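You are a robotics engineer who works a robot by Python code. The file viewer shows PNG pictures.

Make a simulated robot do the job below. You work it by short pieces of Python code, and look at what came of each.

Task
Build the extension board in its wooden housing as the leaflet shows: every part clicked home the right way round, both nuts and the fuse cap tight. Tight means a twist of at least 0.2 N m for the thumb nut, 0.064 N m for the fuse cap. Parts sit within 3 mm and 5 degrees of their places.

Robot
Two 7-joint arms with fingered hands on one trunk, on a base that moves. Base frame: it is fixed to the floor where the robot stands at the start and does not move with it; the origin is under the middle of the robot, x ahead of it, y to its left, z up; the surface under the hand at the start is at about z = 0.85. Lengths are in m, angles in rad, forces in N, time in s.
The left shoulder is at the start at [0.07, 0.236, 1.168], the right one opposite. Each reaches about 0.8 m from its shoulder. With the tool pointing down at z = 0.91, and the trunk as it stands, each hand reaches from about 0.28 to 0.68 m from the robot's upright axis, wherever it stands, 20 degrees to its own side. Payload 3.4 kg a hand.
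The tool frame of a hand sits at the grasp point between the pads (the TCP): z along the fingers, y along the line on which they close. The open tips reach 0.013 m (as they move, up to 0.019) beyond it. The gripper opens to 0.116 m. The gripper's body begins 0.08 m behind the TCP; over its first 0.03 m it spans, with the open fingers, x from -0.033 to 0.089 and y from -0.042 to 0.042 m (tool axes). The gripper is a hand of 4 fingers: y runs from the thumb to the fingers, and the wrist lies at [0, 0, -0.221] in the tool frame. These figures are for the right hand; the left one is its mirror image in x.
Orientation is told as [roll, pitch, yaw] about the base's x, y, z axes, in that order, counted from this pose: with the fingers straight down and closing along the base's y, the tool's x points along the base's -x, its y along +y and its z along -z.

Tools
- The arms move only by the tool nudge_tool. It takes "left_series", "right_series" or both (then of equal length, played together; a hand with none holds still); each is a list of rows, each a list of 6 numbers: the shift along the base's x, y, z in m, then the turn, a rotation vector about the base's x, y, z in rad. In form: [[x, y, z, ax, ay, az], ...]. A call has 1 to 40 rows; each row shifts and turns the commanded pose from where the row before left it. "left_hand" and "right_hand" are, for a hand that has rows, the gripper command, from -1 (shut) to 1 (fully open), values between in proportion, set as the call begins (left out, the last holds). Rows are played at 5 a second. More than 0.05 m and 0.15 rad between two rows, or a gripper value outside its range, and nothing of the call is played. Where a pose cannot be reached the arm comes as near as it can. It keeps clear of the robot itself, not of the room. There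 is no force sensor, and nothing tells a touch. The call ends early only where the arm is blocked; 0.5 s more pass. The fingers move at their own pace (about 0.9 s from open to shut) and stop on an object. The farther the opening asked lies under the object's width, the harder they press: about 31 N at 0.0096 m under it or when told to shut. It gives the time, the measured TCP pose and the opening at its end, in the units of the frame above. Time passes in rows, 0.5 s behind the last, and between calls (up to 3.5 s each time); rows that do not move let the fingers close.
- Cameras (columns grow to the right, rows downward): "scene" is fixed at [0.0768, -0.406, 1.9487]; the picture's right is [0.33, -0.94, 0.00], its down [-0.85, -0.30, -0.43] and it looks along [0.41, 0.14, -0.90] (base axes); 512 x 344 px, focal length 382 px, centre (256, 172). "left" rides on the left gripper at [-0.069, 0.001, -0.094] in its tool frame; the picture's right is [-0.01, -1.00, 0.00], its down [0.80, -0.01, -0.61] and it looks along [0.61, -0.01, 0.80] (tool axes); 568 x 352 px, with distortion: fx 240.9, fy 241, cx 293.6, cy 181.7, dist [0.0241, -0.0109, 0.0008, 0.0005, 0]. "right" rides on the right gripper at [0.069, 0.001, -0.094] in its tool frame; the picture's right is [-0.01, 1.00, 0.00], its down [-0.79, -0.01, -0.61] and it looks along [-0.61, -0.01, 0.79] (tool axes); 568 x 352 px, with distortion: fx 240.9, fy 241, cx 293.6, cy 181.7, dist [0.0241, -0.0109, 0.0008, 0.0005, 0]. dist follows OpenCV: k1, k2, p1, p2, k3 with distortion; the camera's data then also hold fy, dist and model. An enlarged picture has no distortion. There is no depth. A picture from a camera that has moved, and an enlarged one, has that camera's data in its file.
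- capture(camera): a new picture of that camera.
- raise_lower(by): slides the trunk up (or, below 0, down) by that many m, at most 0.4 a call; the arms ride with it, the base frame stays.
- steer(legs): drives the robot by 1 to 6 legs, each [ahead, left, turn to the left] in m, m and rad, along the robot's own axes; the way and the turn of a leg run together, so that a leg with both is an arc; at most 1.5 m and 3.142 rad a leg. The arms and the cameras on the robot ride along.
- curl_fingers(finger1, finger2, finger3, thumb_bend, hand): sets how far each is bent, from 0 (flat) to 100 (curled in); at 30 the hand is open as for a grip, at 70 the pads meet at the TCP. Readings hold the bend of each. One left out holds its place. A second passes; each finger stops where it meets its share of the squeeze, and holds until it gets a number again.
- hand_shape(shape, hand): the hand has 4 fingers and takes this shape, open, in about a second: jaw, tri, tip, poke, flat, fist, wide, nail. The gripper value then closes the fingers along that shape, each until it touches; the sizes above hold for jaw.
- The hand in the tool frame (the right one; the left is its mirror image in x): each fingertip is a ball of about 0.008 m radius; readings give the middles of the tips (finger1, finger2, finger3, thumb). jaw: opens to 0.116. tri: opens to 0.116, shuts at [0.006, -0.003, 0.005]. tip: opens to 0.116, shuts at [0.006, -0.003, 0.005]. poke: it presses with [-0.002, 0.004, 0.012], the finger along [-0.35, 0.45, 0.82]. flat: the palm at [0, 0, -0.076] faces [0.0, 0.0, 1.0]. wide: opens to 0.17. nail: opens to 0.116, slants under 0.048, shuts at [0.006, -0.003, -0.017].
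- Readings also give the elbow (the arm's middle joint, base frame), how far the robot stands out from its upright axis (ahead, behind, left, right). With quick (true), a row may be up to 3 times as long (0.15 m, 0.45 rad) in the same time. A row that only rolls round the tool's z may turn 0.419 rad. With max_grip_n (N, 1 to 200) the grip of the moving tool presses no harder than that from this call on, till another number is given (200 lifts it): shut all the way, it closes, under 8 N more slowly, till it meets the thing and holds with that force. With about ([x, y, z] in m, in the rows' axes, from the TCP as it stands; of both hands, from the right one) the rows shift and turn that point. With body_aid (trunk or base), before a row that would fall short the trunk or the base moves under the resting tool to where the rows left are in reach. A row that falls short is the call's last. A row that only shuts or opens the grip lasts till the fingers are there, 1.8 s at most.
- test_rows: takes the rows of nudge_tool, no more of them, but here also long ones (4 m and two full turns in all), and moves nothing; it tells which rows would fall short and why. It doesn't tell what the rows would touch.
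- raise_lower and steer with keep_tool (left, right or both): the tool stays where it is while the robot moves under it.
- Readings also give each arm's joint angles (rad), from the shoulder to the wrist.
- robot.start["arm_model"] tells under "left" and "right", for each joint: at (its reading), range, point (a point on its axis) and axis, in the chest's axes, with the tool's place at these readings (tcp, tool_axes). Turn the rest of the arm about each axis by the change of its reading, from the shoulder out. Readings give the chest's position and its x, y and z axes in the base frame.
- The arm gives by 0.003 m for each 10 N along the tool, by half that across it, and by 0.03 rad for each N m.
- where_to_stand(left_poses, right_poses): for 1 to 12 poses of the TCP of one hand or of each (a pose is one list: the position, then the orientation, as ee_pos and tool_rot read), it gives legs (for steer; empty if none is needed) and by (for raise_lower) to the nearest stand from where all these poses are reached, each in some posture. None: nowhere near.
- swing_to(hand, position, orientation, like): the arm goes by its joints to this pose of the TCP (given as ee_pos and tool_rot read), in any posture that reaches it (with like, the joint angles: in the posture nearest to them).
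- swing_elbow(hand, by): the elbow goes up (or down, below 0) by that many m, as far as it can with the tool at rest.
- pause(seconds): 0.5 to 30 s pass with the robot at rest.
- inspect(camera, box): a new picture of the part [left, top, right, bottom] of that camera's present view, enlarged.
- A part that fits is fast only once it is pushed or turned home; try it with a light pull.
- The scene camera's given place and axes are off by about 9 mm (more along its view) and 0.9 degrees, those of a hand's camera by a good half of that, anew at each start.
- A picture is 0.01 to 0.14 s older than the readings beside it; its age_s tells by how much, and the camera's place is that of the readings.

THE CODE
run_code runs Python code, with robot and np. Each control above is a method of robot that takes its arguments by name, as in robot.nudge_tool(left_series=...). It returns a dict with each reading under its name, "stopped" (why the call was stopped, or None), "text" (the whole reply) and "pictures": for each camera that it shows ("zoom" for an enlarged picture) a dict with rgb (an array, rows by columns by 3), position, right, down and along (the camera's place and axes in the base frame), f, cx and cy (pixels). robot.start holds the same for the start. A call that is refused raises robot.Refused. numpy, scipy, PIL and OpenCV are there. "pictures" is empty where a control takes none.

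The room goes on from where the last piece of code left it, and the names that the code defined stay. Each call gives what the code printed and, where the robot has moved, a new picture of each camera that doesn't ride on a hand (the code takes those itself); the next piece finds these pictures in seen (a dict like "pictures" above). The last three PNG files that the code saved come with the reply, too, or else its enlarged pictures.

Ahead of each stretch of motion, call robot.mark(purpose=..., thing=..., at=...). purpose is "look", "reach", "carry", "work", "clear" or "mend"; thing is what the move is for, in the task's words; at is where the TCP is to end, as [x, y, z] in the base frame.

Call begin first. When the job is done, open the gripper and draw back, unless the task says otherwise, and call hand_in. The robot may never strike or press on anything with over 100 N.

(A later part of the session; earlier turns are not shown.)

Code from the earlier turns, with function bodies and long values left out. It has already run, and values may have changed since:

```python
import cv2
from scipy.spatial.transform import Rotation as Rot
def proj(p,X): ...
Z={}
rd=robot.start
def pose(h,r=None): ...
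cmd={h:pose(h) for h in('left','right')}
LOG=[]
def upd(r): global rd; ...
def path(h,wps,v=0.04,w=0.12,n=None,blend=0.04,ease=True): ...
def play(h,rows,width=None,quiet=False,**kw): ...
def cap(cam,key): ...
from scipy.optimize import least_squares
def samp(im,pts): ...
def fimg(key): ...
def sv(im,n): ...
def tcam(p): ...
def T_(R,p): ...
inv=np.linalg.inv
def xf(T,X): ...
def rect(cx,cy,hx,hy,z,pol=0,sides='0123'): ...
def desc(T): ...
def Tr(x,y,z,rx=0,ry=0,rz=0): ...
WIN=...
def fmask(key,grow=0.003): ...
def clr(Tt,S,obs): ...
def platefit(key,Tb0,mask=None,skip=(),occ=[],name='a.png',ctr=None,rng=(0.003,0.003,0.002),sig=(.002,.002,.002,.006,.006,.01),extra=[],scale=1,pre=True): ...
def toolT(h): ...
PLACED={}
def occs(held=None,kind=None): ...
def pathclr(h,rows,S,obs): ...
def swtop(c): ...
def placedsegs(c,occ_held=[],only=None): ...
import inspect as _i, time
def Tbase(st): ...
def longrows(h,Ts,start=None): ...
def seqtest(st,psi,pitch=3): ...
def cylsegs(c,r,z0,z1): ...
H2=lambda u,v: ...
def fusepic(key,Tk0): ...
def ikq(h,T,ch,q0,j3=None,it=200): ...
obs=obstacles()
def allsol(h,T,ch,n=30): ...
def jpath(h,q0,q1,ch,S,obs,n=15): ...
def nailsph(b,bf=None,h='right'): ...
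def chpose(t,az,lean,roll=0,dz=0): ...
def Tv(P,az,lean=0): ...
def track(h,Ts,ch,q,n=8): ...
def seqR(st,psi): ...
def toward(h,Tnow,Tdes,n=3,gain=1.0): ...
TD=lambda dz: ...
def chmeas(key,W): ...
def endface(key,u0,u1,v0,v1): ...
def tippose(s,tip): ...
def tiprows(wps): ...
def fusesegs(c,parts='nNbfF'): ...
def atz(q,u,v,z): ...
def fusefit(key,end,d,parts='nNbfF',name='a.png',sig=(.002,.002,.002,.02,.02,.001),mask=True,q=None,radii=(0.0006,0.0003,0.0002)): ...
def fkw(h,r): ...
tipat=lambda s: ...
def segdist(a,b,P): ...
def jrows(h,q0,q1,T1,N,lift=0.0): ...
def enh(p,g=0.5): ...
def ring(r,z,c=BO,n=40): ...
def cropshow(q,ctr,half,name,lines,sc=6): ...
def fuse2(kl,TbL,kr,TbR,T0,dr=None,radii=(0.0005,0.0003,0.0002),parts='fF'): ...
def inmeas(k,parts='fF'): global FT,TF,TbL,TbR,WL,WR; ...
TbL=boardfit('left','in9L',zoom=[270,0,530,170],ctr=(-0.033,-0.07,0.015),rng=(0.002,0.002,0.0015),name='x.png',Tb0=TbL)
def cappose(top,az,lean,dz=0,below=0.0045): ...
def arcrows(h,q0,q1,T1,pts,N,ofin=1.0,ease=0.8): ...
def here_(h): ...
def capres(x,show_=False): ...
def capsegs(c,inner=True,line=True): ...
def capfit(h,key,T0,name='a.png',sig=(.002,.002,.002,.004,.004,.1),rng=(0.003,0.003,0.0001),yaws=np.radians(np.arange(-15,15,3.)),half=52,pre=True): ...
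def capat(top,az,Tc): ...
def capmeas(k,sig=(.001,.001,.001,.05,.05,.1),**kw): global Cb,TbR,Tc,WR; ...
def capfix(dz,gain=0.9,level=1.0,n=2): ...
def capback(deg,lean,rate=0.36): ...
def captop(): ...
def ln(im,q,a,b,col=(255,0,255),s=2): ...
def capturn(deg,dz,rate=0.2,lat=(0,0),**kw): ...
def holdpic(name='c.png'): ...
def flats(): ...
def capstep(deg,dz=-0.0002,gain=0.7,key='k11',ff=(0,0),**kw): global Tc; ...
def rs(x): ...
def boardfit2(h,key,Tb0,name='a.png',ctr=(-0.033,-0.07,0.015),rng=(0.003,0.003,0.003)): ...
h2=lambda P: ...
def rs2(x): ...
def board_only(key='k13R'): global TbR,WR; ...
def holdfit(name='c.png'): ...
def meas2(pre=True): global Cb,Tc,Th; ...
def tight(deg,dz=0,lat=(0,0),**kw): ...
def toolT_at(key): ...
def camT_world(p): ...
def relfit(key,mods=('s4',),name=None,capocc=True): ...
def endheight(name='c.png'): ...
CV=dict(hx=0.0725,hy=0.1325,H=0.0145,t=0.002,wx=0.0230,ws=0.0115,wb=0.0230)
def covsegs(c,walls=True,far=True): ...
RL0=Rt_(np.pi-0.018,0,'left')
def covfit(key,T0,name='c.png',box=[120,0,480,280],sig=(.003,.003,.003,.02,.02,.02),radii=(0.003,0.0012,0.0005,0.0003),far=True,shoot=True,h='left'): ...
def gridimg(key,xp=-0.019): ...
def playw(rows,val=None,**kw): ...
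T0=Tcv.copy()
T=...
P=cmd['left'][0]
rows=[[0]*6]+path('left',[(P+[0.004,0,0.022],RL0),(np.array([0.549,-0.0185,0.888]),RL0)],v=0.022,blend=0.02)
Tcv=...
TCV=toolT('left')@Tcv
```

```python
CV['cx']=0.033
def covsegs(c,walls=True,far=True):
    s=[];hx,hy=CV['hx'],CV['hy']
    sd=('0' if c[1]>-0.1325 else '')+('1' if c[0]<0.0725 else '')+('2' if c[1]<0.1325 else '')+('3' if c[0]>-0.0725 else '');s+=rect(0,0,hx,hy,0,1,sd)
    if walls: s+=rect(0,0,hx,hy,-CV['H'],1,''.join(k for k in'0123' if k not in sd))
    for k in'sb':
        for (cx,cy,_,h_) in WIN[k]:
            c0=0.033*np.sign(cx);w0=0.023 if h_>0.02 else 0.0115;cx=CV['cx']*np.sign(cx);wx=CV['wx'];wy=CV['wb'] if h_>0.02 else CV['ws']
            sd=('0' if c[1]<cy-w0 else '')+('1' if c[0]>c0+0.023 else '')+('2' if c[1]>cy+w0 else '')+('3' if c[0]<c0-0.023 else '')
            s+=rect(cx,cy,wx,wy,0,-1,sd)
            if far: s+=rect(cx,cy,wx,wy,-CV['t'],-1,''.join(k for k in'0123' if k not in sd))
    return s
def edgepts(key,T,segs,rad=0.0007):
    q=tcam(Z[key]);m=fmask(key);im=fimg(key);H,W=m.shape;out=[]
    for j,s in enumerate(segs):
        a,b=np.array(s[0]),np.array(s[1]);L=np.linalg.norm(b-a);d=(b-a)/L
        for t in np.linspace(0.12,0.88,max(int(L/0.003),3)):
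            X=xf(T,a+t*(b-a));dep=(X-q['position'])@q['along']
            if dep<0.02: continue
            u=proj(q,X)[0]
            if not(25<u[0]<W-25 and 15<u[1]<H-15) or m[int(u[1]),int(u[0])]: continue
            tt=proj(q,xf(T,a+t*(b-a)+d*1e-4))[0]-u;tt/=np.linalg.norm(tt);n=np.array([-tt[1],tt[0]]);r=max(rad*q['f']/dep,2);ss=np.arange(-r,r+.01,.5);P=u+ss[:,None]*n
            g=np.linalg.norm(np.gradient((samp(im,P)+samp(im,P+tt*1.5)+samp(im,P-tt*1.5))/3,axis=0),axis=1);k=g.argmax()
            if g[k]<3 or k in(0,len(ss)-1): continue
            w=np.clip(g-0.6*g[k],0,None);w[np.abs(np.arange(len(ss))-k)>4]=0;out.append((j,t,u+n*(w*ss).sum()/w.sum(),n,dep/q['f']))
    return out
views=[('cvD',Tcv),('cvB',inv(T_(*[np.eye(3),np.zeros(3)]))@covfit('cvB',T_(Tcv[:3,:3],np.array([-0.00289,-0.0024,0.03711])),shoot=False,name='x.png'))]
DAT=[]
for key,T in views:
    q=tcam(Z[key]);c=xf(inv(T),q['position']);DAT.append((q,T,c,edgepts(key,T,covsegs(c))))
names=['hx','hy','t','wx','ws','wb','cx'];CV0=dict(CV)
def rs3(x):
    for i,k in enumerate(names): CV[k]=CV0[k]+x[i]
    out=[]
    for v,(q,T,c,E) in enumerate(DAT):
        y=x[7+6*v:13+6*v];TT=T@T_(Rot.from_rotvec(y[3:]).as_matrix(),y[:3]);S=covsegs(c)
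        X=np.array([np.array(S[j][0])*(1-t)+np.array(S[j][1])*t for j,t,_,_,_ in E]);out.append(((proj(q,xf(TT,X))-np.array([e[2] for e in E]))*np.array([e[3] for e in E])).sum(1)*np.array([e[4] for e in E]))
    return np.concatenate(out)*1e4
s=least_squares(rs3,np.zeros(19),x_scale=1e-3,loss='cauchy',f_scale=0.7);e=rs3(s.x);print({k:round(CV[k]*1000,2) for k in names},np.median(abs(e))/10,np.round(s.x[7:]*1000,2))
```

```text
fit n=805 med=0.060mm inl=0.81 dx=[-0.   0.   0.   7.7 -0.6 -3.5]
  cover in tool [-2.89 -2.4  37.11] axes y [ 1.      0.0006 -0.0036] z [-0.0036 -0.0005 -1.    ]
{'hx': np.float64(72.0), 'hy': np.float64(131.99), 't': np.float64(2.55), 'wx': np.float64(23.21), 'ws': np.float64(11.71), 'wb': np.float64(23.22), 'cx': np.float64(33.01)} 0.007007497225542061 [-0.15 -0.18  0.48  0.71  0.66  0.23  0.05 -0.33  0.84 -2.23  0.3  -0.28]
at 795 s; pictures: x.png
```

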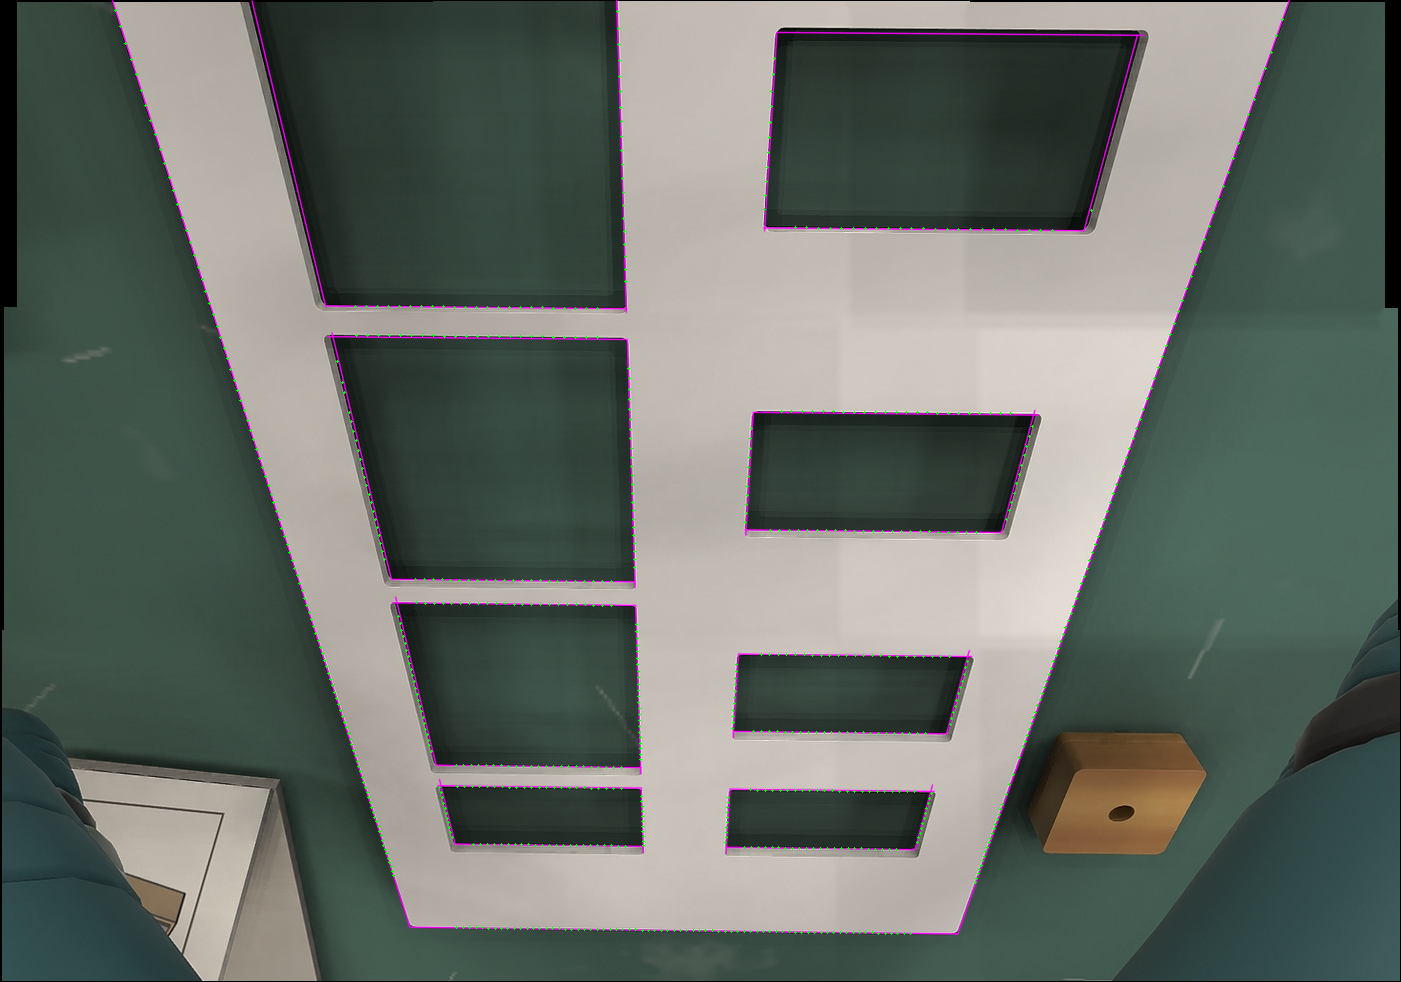

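```python
CV.update(hx=0.072,hy=0.132,t=0.0025,wx=0.0232,ws=0.0117,wb=0.0232,cx=0.033,H=0.0165)
Tcv=covfit('cvD',Tcv,shoot=False,name='x.png');W=toolT('left')@Tcv
g=xf(Tcv,np.array([0,0.0695,0]));d=toolT('left')[:3,:3]@(g-np.array([0,0,-0.0095]));print(g,d)
P=cmd['left'][0];robot.mark(purpose='reach',thing='white cover',at=[float(x) for x in P+d])
dz=d[2]-0.003
rows=[[d[0]*.5,d[1]*.5,0.003,0,0,0.001],[d[0]*.5,d[1]*.5,0,0,0,0.001],[0,0,0,0,0,0]]+[[0,0,dz*f,0,0,0] for f in(.1,.25,.3,.23,.12)]
play('left',[[float(x) for x in r] for r in rows],width=0.030);print(rd['left_fingertips'])
Tcv=covfit('cvD',inv(toolT('left'))@W,box=[90,0,500,285]);print(desc(toolT('left')@Tcv),np.round(xf(Tcv,np.array([0,0.0695,0]))*1000,2))
```

```text
fit n=478 med=0.008mm inl=1.00 dx=[-0.1 -0.2  0.5  0.7  0.7  0.2]
  cover in tool [-69.81   1.87  19.56] axes y [ 1.     -0.003   0.0034] z [ 0.0034  0.0007 -1.    ]
[-0.0003  0.0017  0.0198] [-0.0003 -0.0017 -0.0293]
left pos [ 0.5494 -0.0204  0.8576] rot [-0.001  0.001  3.121] err mm [ 0.7 -0.2 -1.1] erot [ 0.001 -0.001 -0.005] w 0.0292 q [1.468, 0.407, -1.627, 1.019, 1.529, -1.452, -0.981]
[[-0.019, 0.0227, -0.0169], [0.0181, 0.0231, -0.0168], [0.0182, -0.0228, -0.0171], [-0.0189, -0.0235, -0.0169]]
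  fit n=288 med=0.010mm inl=1.00 dx=[-0.8 -1.7  0.1 -1.5  2.2 -0.2]
  cover in tool [-69.56   2.33  -8.55] axes y [ 1.     -0.0031  0.0029] z [ 0.0029  0.0008 -1.    ]
[481.72 -21.46 865.59] rv [    0.7     3.6 -1587.7] [-0.06  2.11 -8.35]
at 797 s; pictures: scene, x.png, c.png
```

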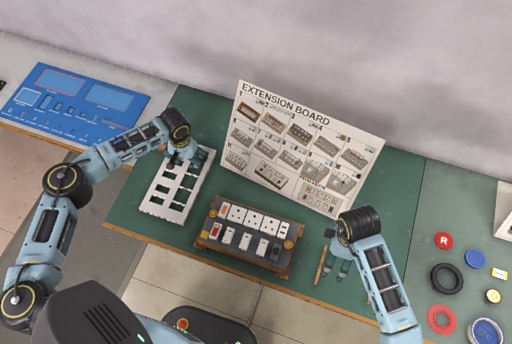

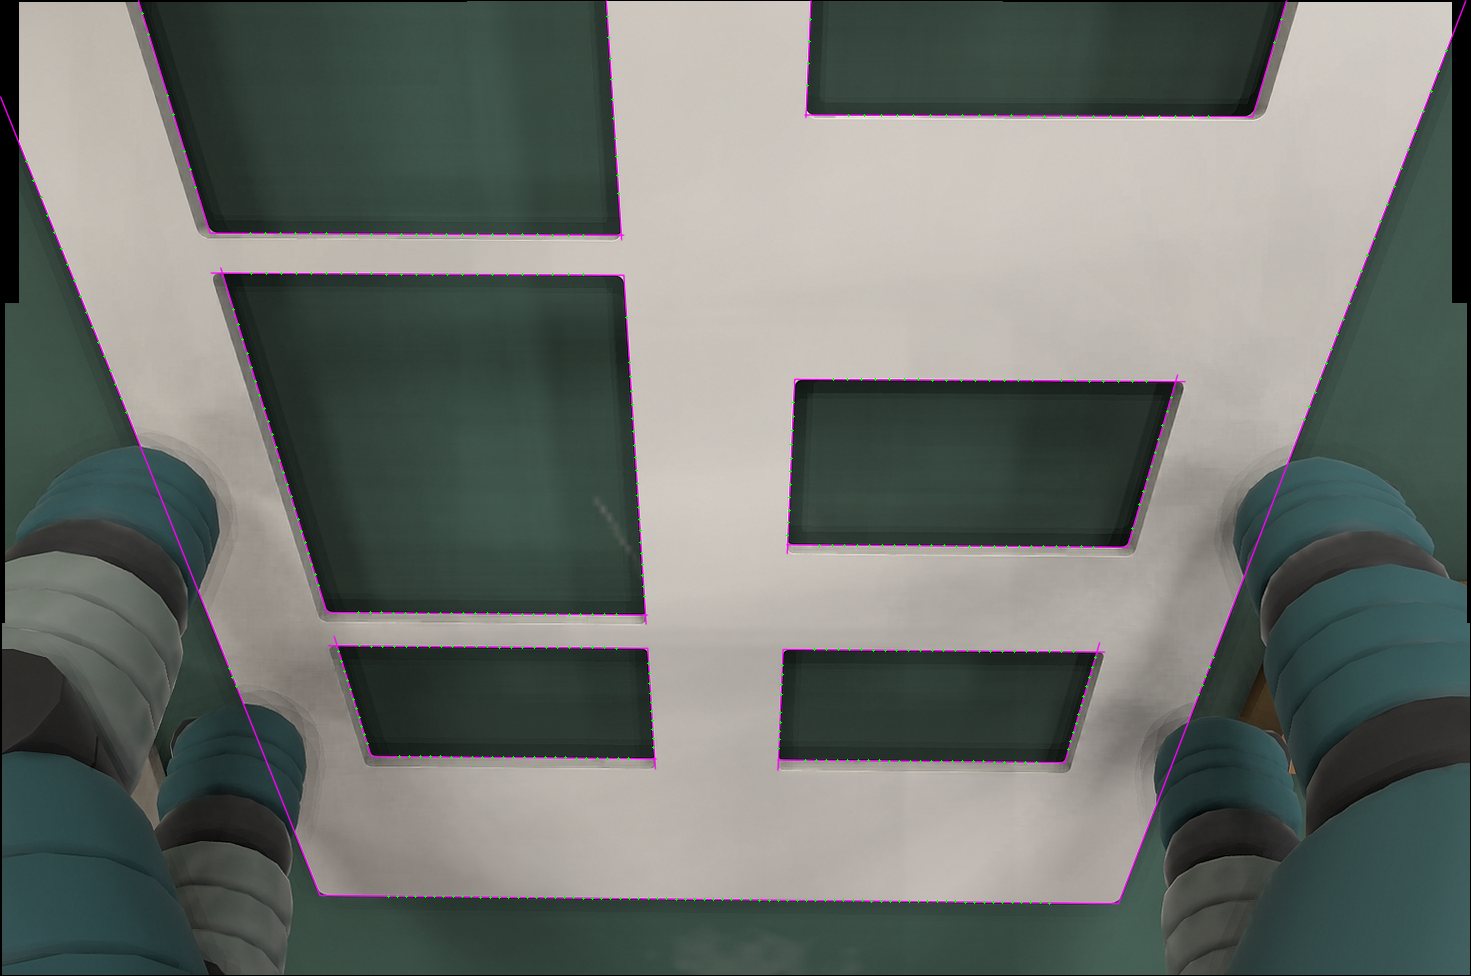

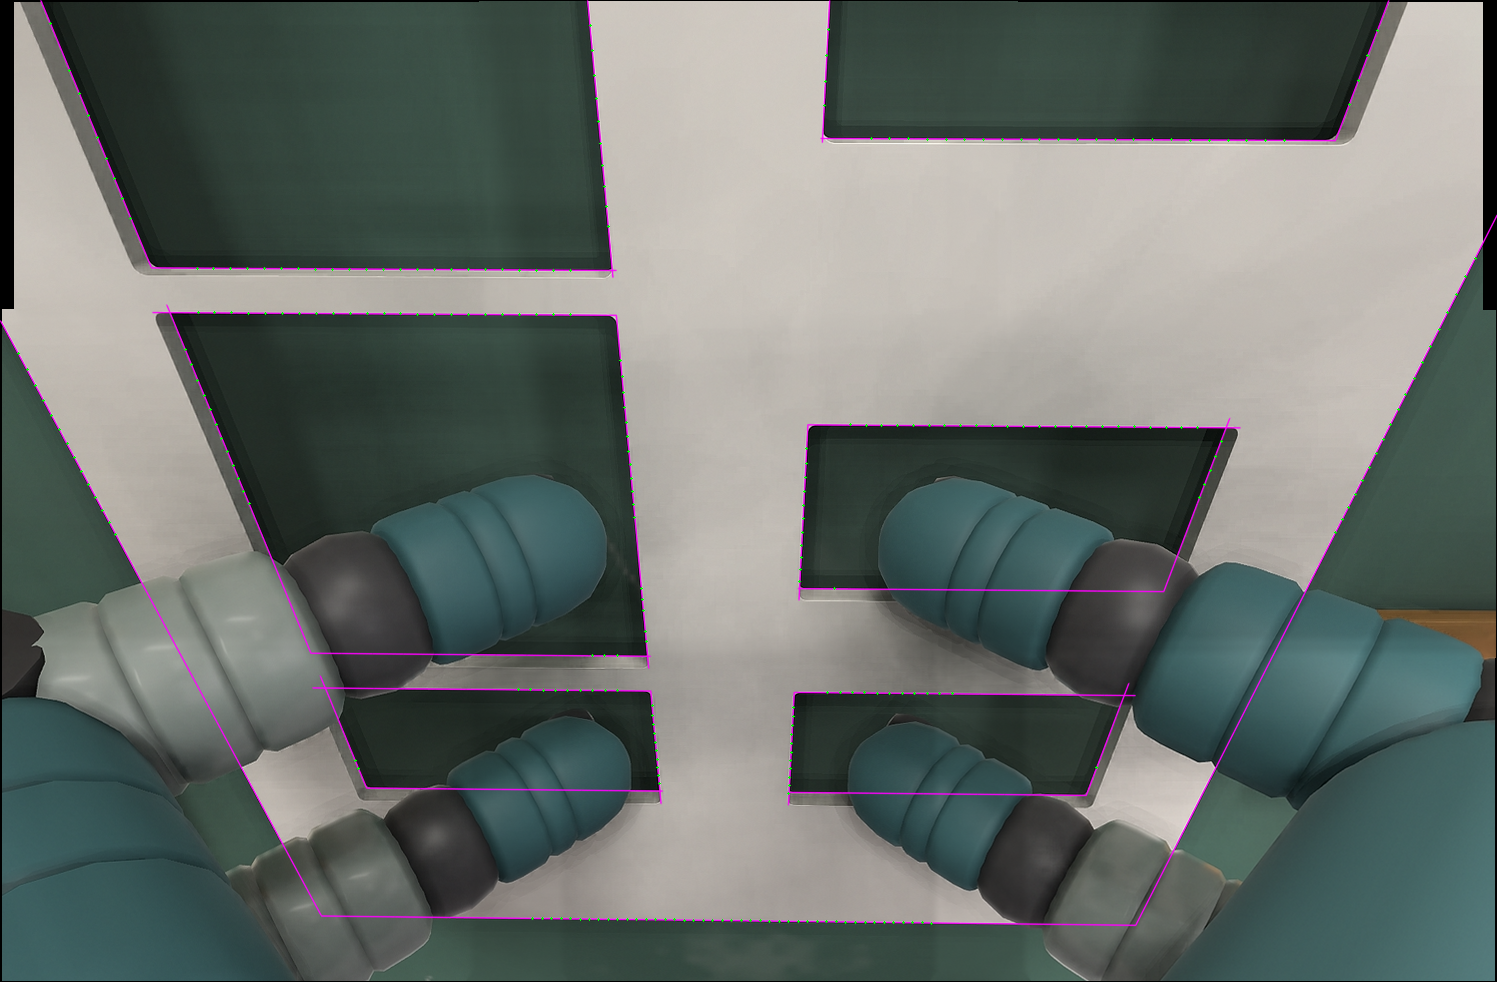

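```python
play('left',[[0,-0.0024,-0.0022,0,0,0.003]],quiet=True)
play('left',[[0]*6]*3,width=0.0,max_grip_n=28);print(rd['left_fingertips'])
Tcv=covfit('cvD',Tcv@Tr(-0.002,0,0.001),box=[90,0,500,285]);print(desc(toolT('left')@Tcv),np.round(xf(Tcv,np.array([0,0.0695,0]))*1000,2))
```

```text
left pos [ 0.5515 -0.0242  0.8562] rot [-0.002  0.003  3.129] err mm [ 2.8 -1.6 -0.3] erot [ 0.002 -0.003  0.   ] w 0.0107 q [1.464, 0.396, -1.627, 1.011, 1.527, -1.449, -0.972]
[[-0.0188, 0.0131, -0.0174], [0.0193, 0.0126, -0.0174], [0.019, -0.0125, -0.0175], [-0.0186, -0.0119, -0.0183]]
  fit n=208 med=0.009mm inl=1.00 dx=[ -0.6  -0.4   0.2  -1.9   1.3 -10.6]
  cover in tool [-69.94  -0.31  -9.73] axes y [1.     0.0074 0.0049] z [ 0.0049  0.0021 -1.    ]
[482.33 -23.33 865.46] rv [    1.5     3.1 -1591.5] [-0.44  0.2  -9.39]
at 800 s; pictures: scene, c.png
```

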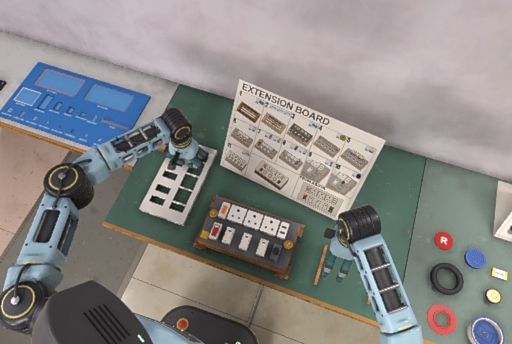

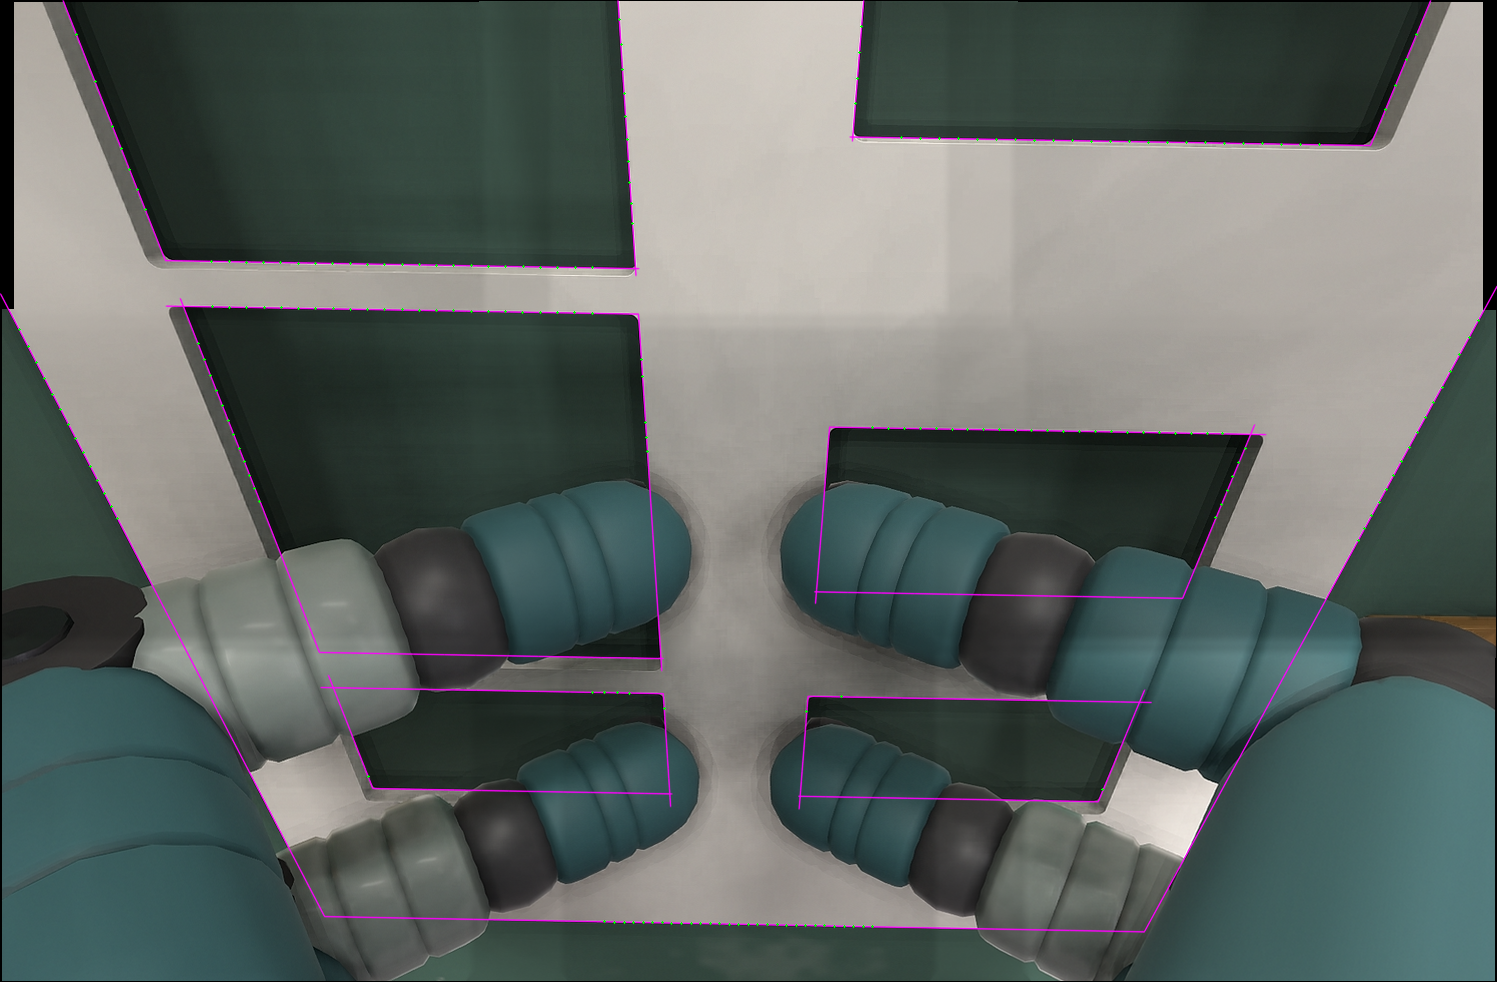

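```python
robot.mark(purpose='carry',thing='white cover',at=[0.384,-0.2205,0.905])
play('left',[[0,0,0.003,0,0,0],[0,0,0.006,0,0,0],[0,0,0.007,0,0,0],[0,0,0.004,0,0,0]]);print(rd['left_fingertips'])
Tcv=covfit('cvD',Tcv,box=[90,0,500,285],sig=(.003,.003,.003,.04,.03,.02));print(desc(toolT('left')@Tcv),np.round(xf(Tcv,np.array([0,0.0695,0]))*1000,2))
```

```text
left pos [ 0.5518 -0.0251  0.8733] rot [0.    0.004 3.131] err mm [ 3.1 -2.5 -3.2] erot [-0.    -0.004  0.002] w 0.0103 q [1.491, 0.41, -1.611, 1.038, 1.531, -1.482, -0.956]
[[-0.0188, 0.0131, -0.0174], [0.0193, 0.0126, -0.0174], [0.019, -0.0125, -0.0175], [-0.0186, -0.0119, -0.0183]]
  fit n=214 med=0.011mm inl=1.00 dx=[ 0.4 -0.  -0.3  1.6  9.2  6.1]
  cover in tool [-69.94   0.12  -9.44] axes y [1.     0.0013 0.0032] z [ 0.0032  0.0113 -0.9999]
[482.76 -23.8  882.31] rv [   10.9     7.8 -1583. ] [-0.44  0.22 -9.21]
at 801 s; pictures: scene, c.png
```

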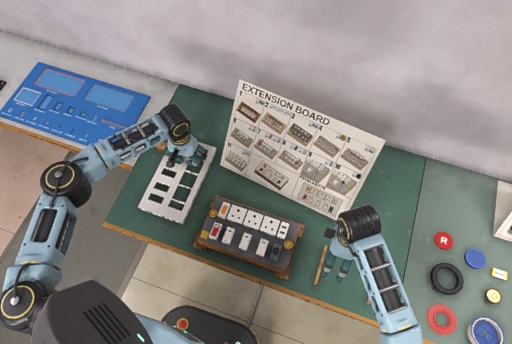

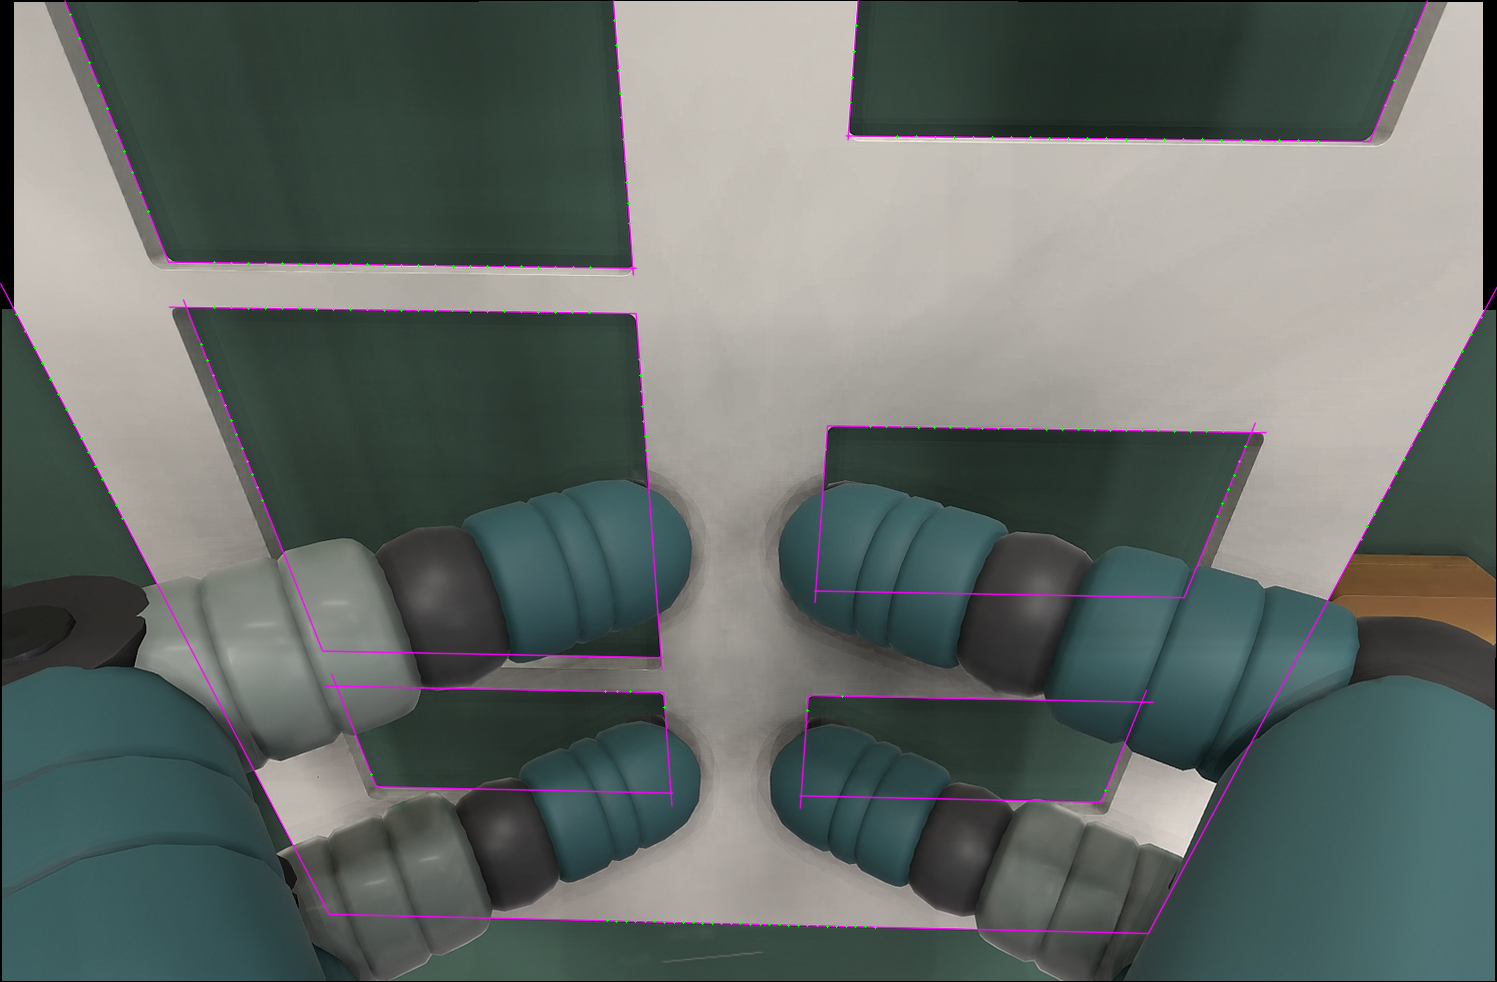

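```python
Wc=T_(cmd['left'][1],cmd['left'][0])@Tcv;ERRL=pose('left')[0]-cmd['left'][0]
TBw=Tr(0.3822,-0.290,0.8978,0,0,-0.019)
Wd=TBw@Tr(0,0,0.052);Wd[:3,3]-=np.array([0.002,0.0,-0.002])
def covrows(W0,W1,N=26,lift=0.075):
    rows=[];p,R=cmd['left'];rv=Rot.from_matrix(W1[:3,:3]@W0[:3,:3].T).as_rotvec();Ws=[]
    sm=lambda s:(lambda u:u*u*(3-2*u))(np.clip(s,0,1))
    for i in range(1,N+1):
        s=i/N;a=sm((s-0.13)/0.87);z=W0[2,3]+(W1[2,3]+0.006-W0[2,3])*sm(s/0.34)-0.006*sm((s-0.7)/0.3)
        c=W0[:3,3]+a*(W1[:3,3]-W0[:3,3]);c[2]=z;W=T_(Rot.from_rotvec(rv*a).as_matrix()@W0[:3,:3],c);T=W@inv(Tcv);Ws.append(W)
        rows.append([float(x) for x in np.r_[T[:3,3]-p,Rot.from_matrix(T[:3,:3]@R.T).as_rotvec()]]);p,R=T[:3,3],T[:3,:3]
    return rows,Ws
rows,Ws=covrows(Wc,Wd);A=np.array(rows);print(np.linalg.norm(A[:,:3],axis=1).max(),np.linalg.norm(A[:,3:],axis=1).max())
CP=np.array([(x,y,z,0.) for z in(0,-0.017) for x in np.linspace(-0.072,0.072,13) for y in np.linspace(-0.132,0.132,23) if abs(x)>0.071 or abs(y)>0.131 or z==0])
ob={k:v for k,v in obs.items() if k not in('cover','fuse')};ob['cap']=(TBw@Tr(-0.0329,-0.089,0.015),(-0.009,-0.009,0),(0.009,0.009,0.0165));best={}
for W in Ws[2:]:
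    for k,v in clr(W,CP,ob).items(): best[k]=min(best.get(k,1e9),v)
print(sorted(best.items(),key=lambda x:x[1])[:6],min(xf(W,CP[:,:3])[:,0].min() for W in Ws),rd['stands out'])
print(sorted(pathclr('left',rows,nailsph(0.013,h='left'),ob).items(),key=lambda x:x[1])[:3])
print(robot.test_rows(left_series=rows)['text'][:200])
```

```text
0.017972132166052993 0.1037614141872318
[('cap', 9.7), ('s4_top', 22.8), ('block', 23.0), ('s0_top', 23.7), ('s1_top', 24.6), ('s2_top', 24.9)] 0.28271069680717587 [0.635, 0.265, 0.403, 0.542]
[]
every row is in reach
left fingertips at the last pose, as now bent (base frame): [[0.397, -0.241, 0.958], [0.398, -0.203, 0.958], [0.373, -0.202, 0.958], [0.372, -0.24, 0.957]]
at 801 s; pictures: scene
```

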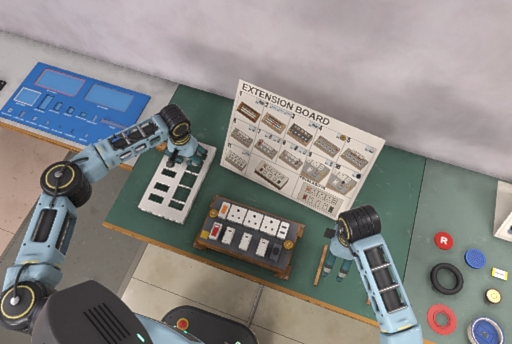

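```python
def covrows(W0,W1,N=24,over=0.014):
    rows=[];p,R=cmd['left'];rv=Rot.from_matrix(W1[:3,:3]@W0[:3,:3].T).as_rotvec();Ws=[]
    sm=lambda s:(lambda u:u*u*(3-2*u))(np.clip(s,0,1))
    for i in range(1,N+1):
        s=i/N;a=sm((s-0.13)/0.87);z=W0[2,3]+(W1[2,3]+over-W0[2,3])*sm(s/0.36)-over*sm((s-0.78)/0.22)
        c=W0[:3,3]+a*(W1[:3,3]-W0[:3,3]);c[2]=z;W=T_(Rot.from_rotvec(rv*a).as_matrix()@W0[:3,:3],c);T=W@inv(Tcv);Ws.append(W)
        rows.append([float(x) for x in np.r_[T[:3,3]-p,Rot.from_matrix(T[:3,:3]@R.T).as_rotvec()]]);p,R=T[:3,3],T[:3,:3]
    return rows,Ws
rows,Ws=covrows(Wc,Wd)
play('left',rows);print(rd['left_fingertips'])
Tcv=covfit('cvE',Tcv,box=[90,0,500,285],sig=(.003,.003,.003,.03,.03,.02),radii=(0.0012,0.0005,0.0003));print(desc(toolT('left')@Tcv),np.round(xf(Tcv,np.array([0,0.0695,0]))*1000,2))
p=cap('right','tmp');sv(cv2.resize(p['rgb'],None,fx=2,fy=2,interpolation=cv2.INTER_CUBIC),'b.png')
```

```text
left pos [ 0.3845 -0.2203  0.9396] rot [ 0.011  0.006 -1.593] err mm [ 3.1 -0.3 -3. ] erot [ 0.003  0.    -0.005] w 0.0102 q [1.655, 0.194, -1.627, 1.595, 1.646, -1.55, 1.367]
[[-0.0188, 0.0131, -0.0174], [0.0193, 0.0126, -0.0174], [0.019, -0.0125, -0.0175], [-0.0186, -0.0119, -0.0183]]
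  fit n=204 med=0.009mm inl=1.00 dx=[ 0.1 -0.  -0.7  7.2  3.6  0.9]
  cover in tool [-69.99   0.19  -8.77] axes y [ 1.      0.0005 -0.004 ] z [-0.004   0.0148 -0.9999]
[ 384.57 -289.38  948.11] rv [ 10.8   3.1 -23.5] [-0.49  0.23 -9.05]
at 807 s; pictures: scene, c.png, b.png
```

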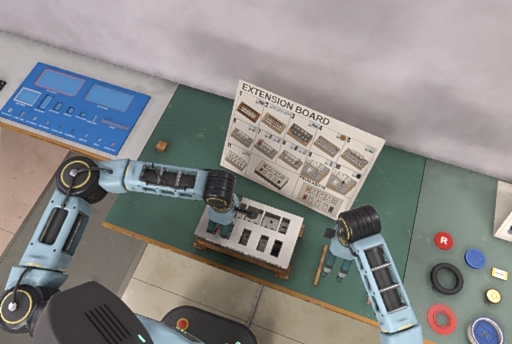

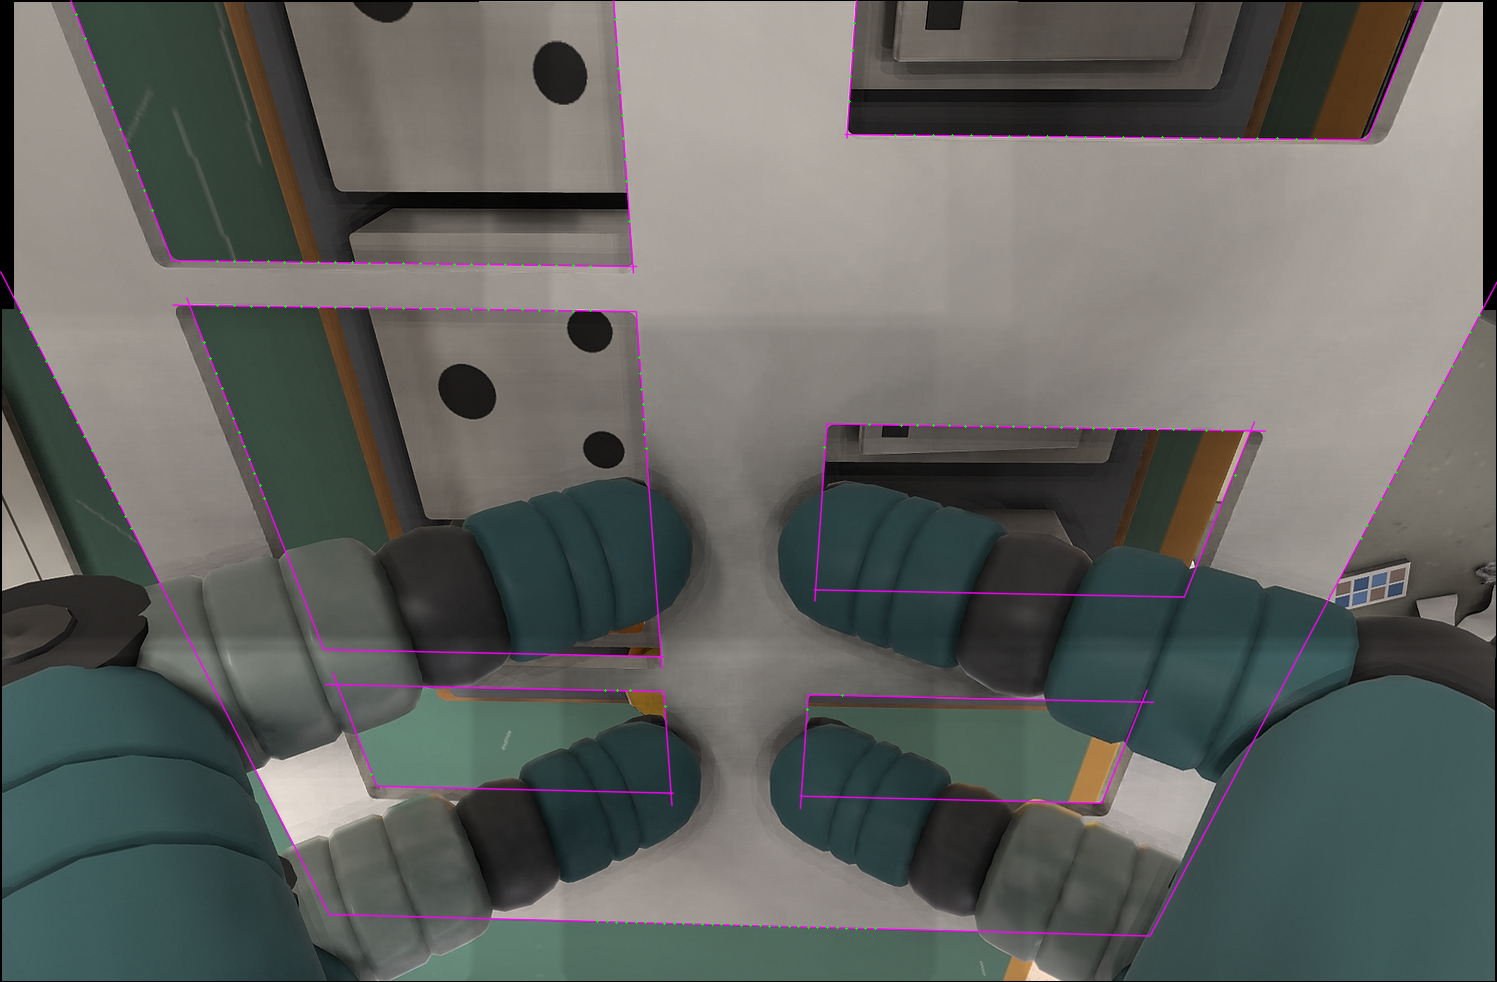

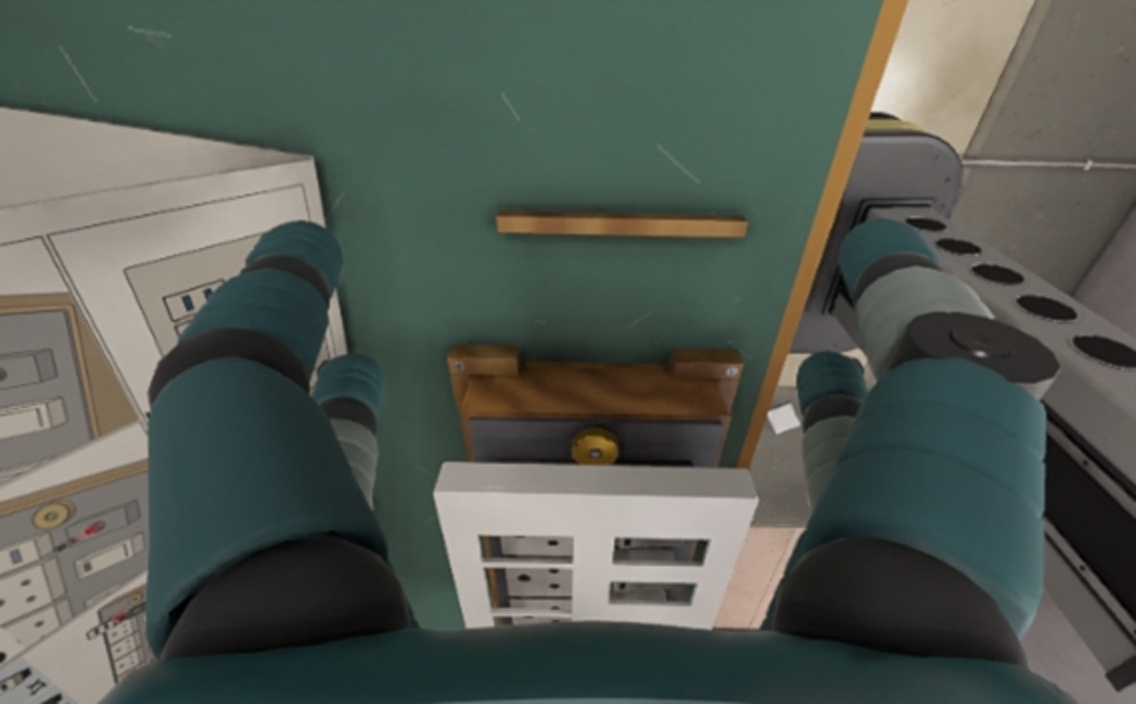

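```python
def covmask(key,T,g=0.0005):
    q=tcam(Z[key]);H,W=Z[key]['rgb'].shape[:2];m=np.zeros((H,W),np.uint8)
    def poly(cx,cy,hx,hy,z):
        P=np.array([(cx+a*hx,cy+b*hy,z) for a,b in((-1,-1),(1,-1),(1,1),(-1,1))]);P=np.concatenate([np.linspace(P[i],P[(i+1)%4],30) for i in range(4)]);X=xf(T,P);X=X[(X-q['position'])@q['along']>0.012]
        mm=np.zeros((H,W),np.uint8)
        if len(X)>2: cv2.fillConvexPoly(mm,cv2.convexHull(np.clip(proj(q,X),-20000,20000).astype(np.int32)),1)
        return mm
    for z in np.linspace(0,-CV['H']-0.0005,4): m|=poly(0,0,0.072+g,0.132+g,z)
    for k in'sb':
        for (cx,cy,_,h_) in WIN[k]:
            a=(0.033*np.sign(cx),cy,0.0232-g,(0.0232 if h_>0.02 else 0.0117)-g);m&=1-(poly(*a,0)&poly(*a,-0.0025))
    return m>0
def relmeas(key='cvE',pre=True,rng=(0.004,0.004,0.003),Tb0=None,shoot=True):
    global Tcv,TbL,REL
    Tcv=covfit(key,Tcv,box=[90,0,500,285],sig=(.003,.003,.003,.03,.03,.02),radii=(0.0008,0.0004,0.0003),name='x.png',shoot=shoot)
    q=tcam(Z[key]);Tb0=inv(toolT('left'))@TBw if Tb0 is None else Tb0
    TbL=platefit(key,Tb0,covmask(key,Tcv),skip=tuple(PLACED),occ=occs(),name='a.png',ctr=(0,0.03,0.015),rng=rng,extra=placedsegs(xf(inv(Tb0),q['position'])),pre=pre)
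    REL=inv(TbL)@Tcv;print('  board',desc(toolT('left')@TbL));relprint(REL,'L')
def relprint(REL,s):
    print(s,'cover in board',desc(REL),'| at +y end',np.round((xf(REL,np.array([0,0.089,0]))-[0,0.089,0])*1000,2),'at -y end',np.round((xf(REL,np.array([0,-0.089,0]))-[0,-0.089,0])*1000,2))
relmeas()
```

```text
fit n=204 med=0.009mm inl=1.00 dx=[-0.  0. -0.  0. -0.  0.]
  cover in tool [-69.99   0.19  -8.77] axes y [ 1.      0.0005 -0.004 ] z [-0.004   0.0148 -0.9999]
  search 1.86 [ 0.8  0.8 -1. ] 0
  fit n=246 med=0.034mm inl=0.96 dx=[ 0.   0.2  0.1 -2.   2.7  2.4]
  board [ 383.09 -289.06  896.92] rv [ -1.9   2.7 -16.6]
L cover in board [ 1.34 -0.4  51.2 ] rv [12.8  0.6 -6.8] | at +y end [ 1.95 -0.4  52.33] at -y end [ 0.74 -0.39 50.06]
at 807 s; pictures: x.png, a.png
```

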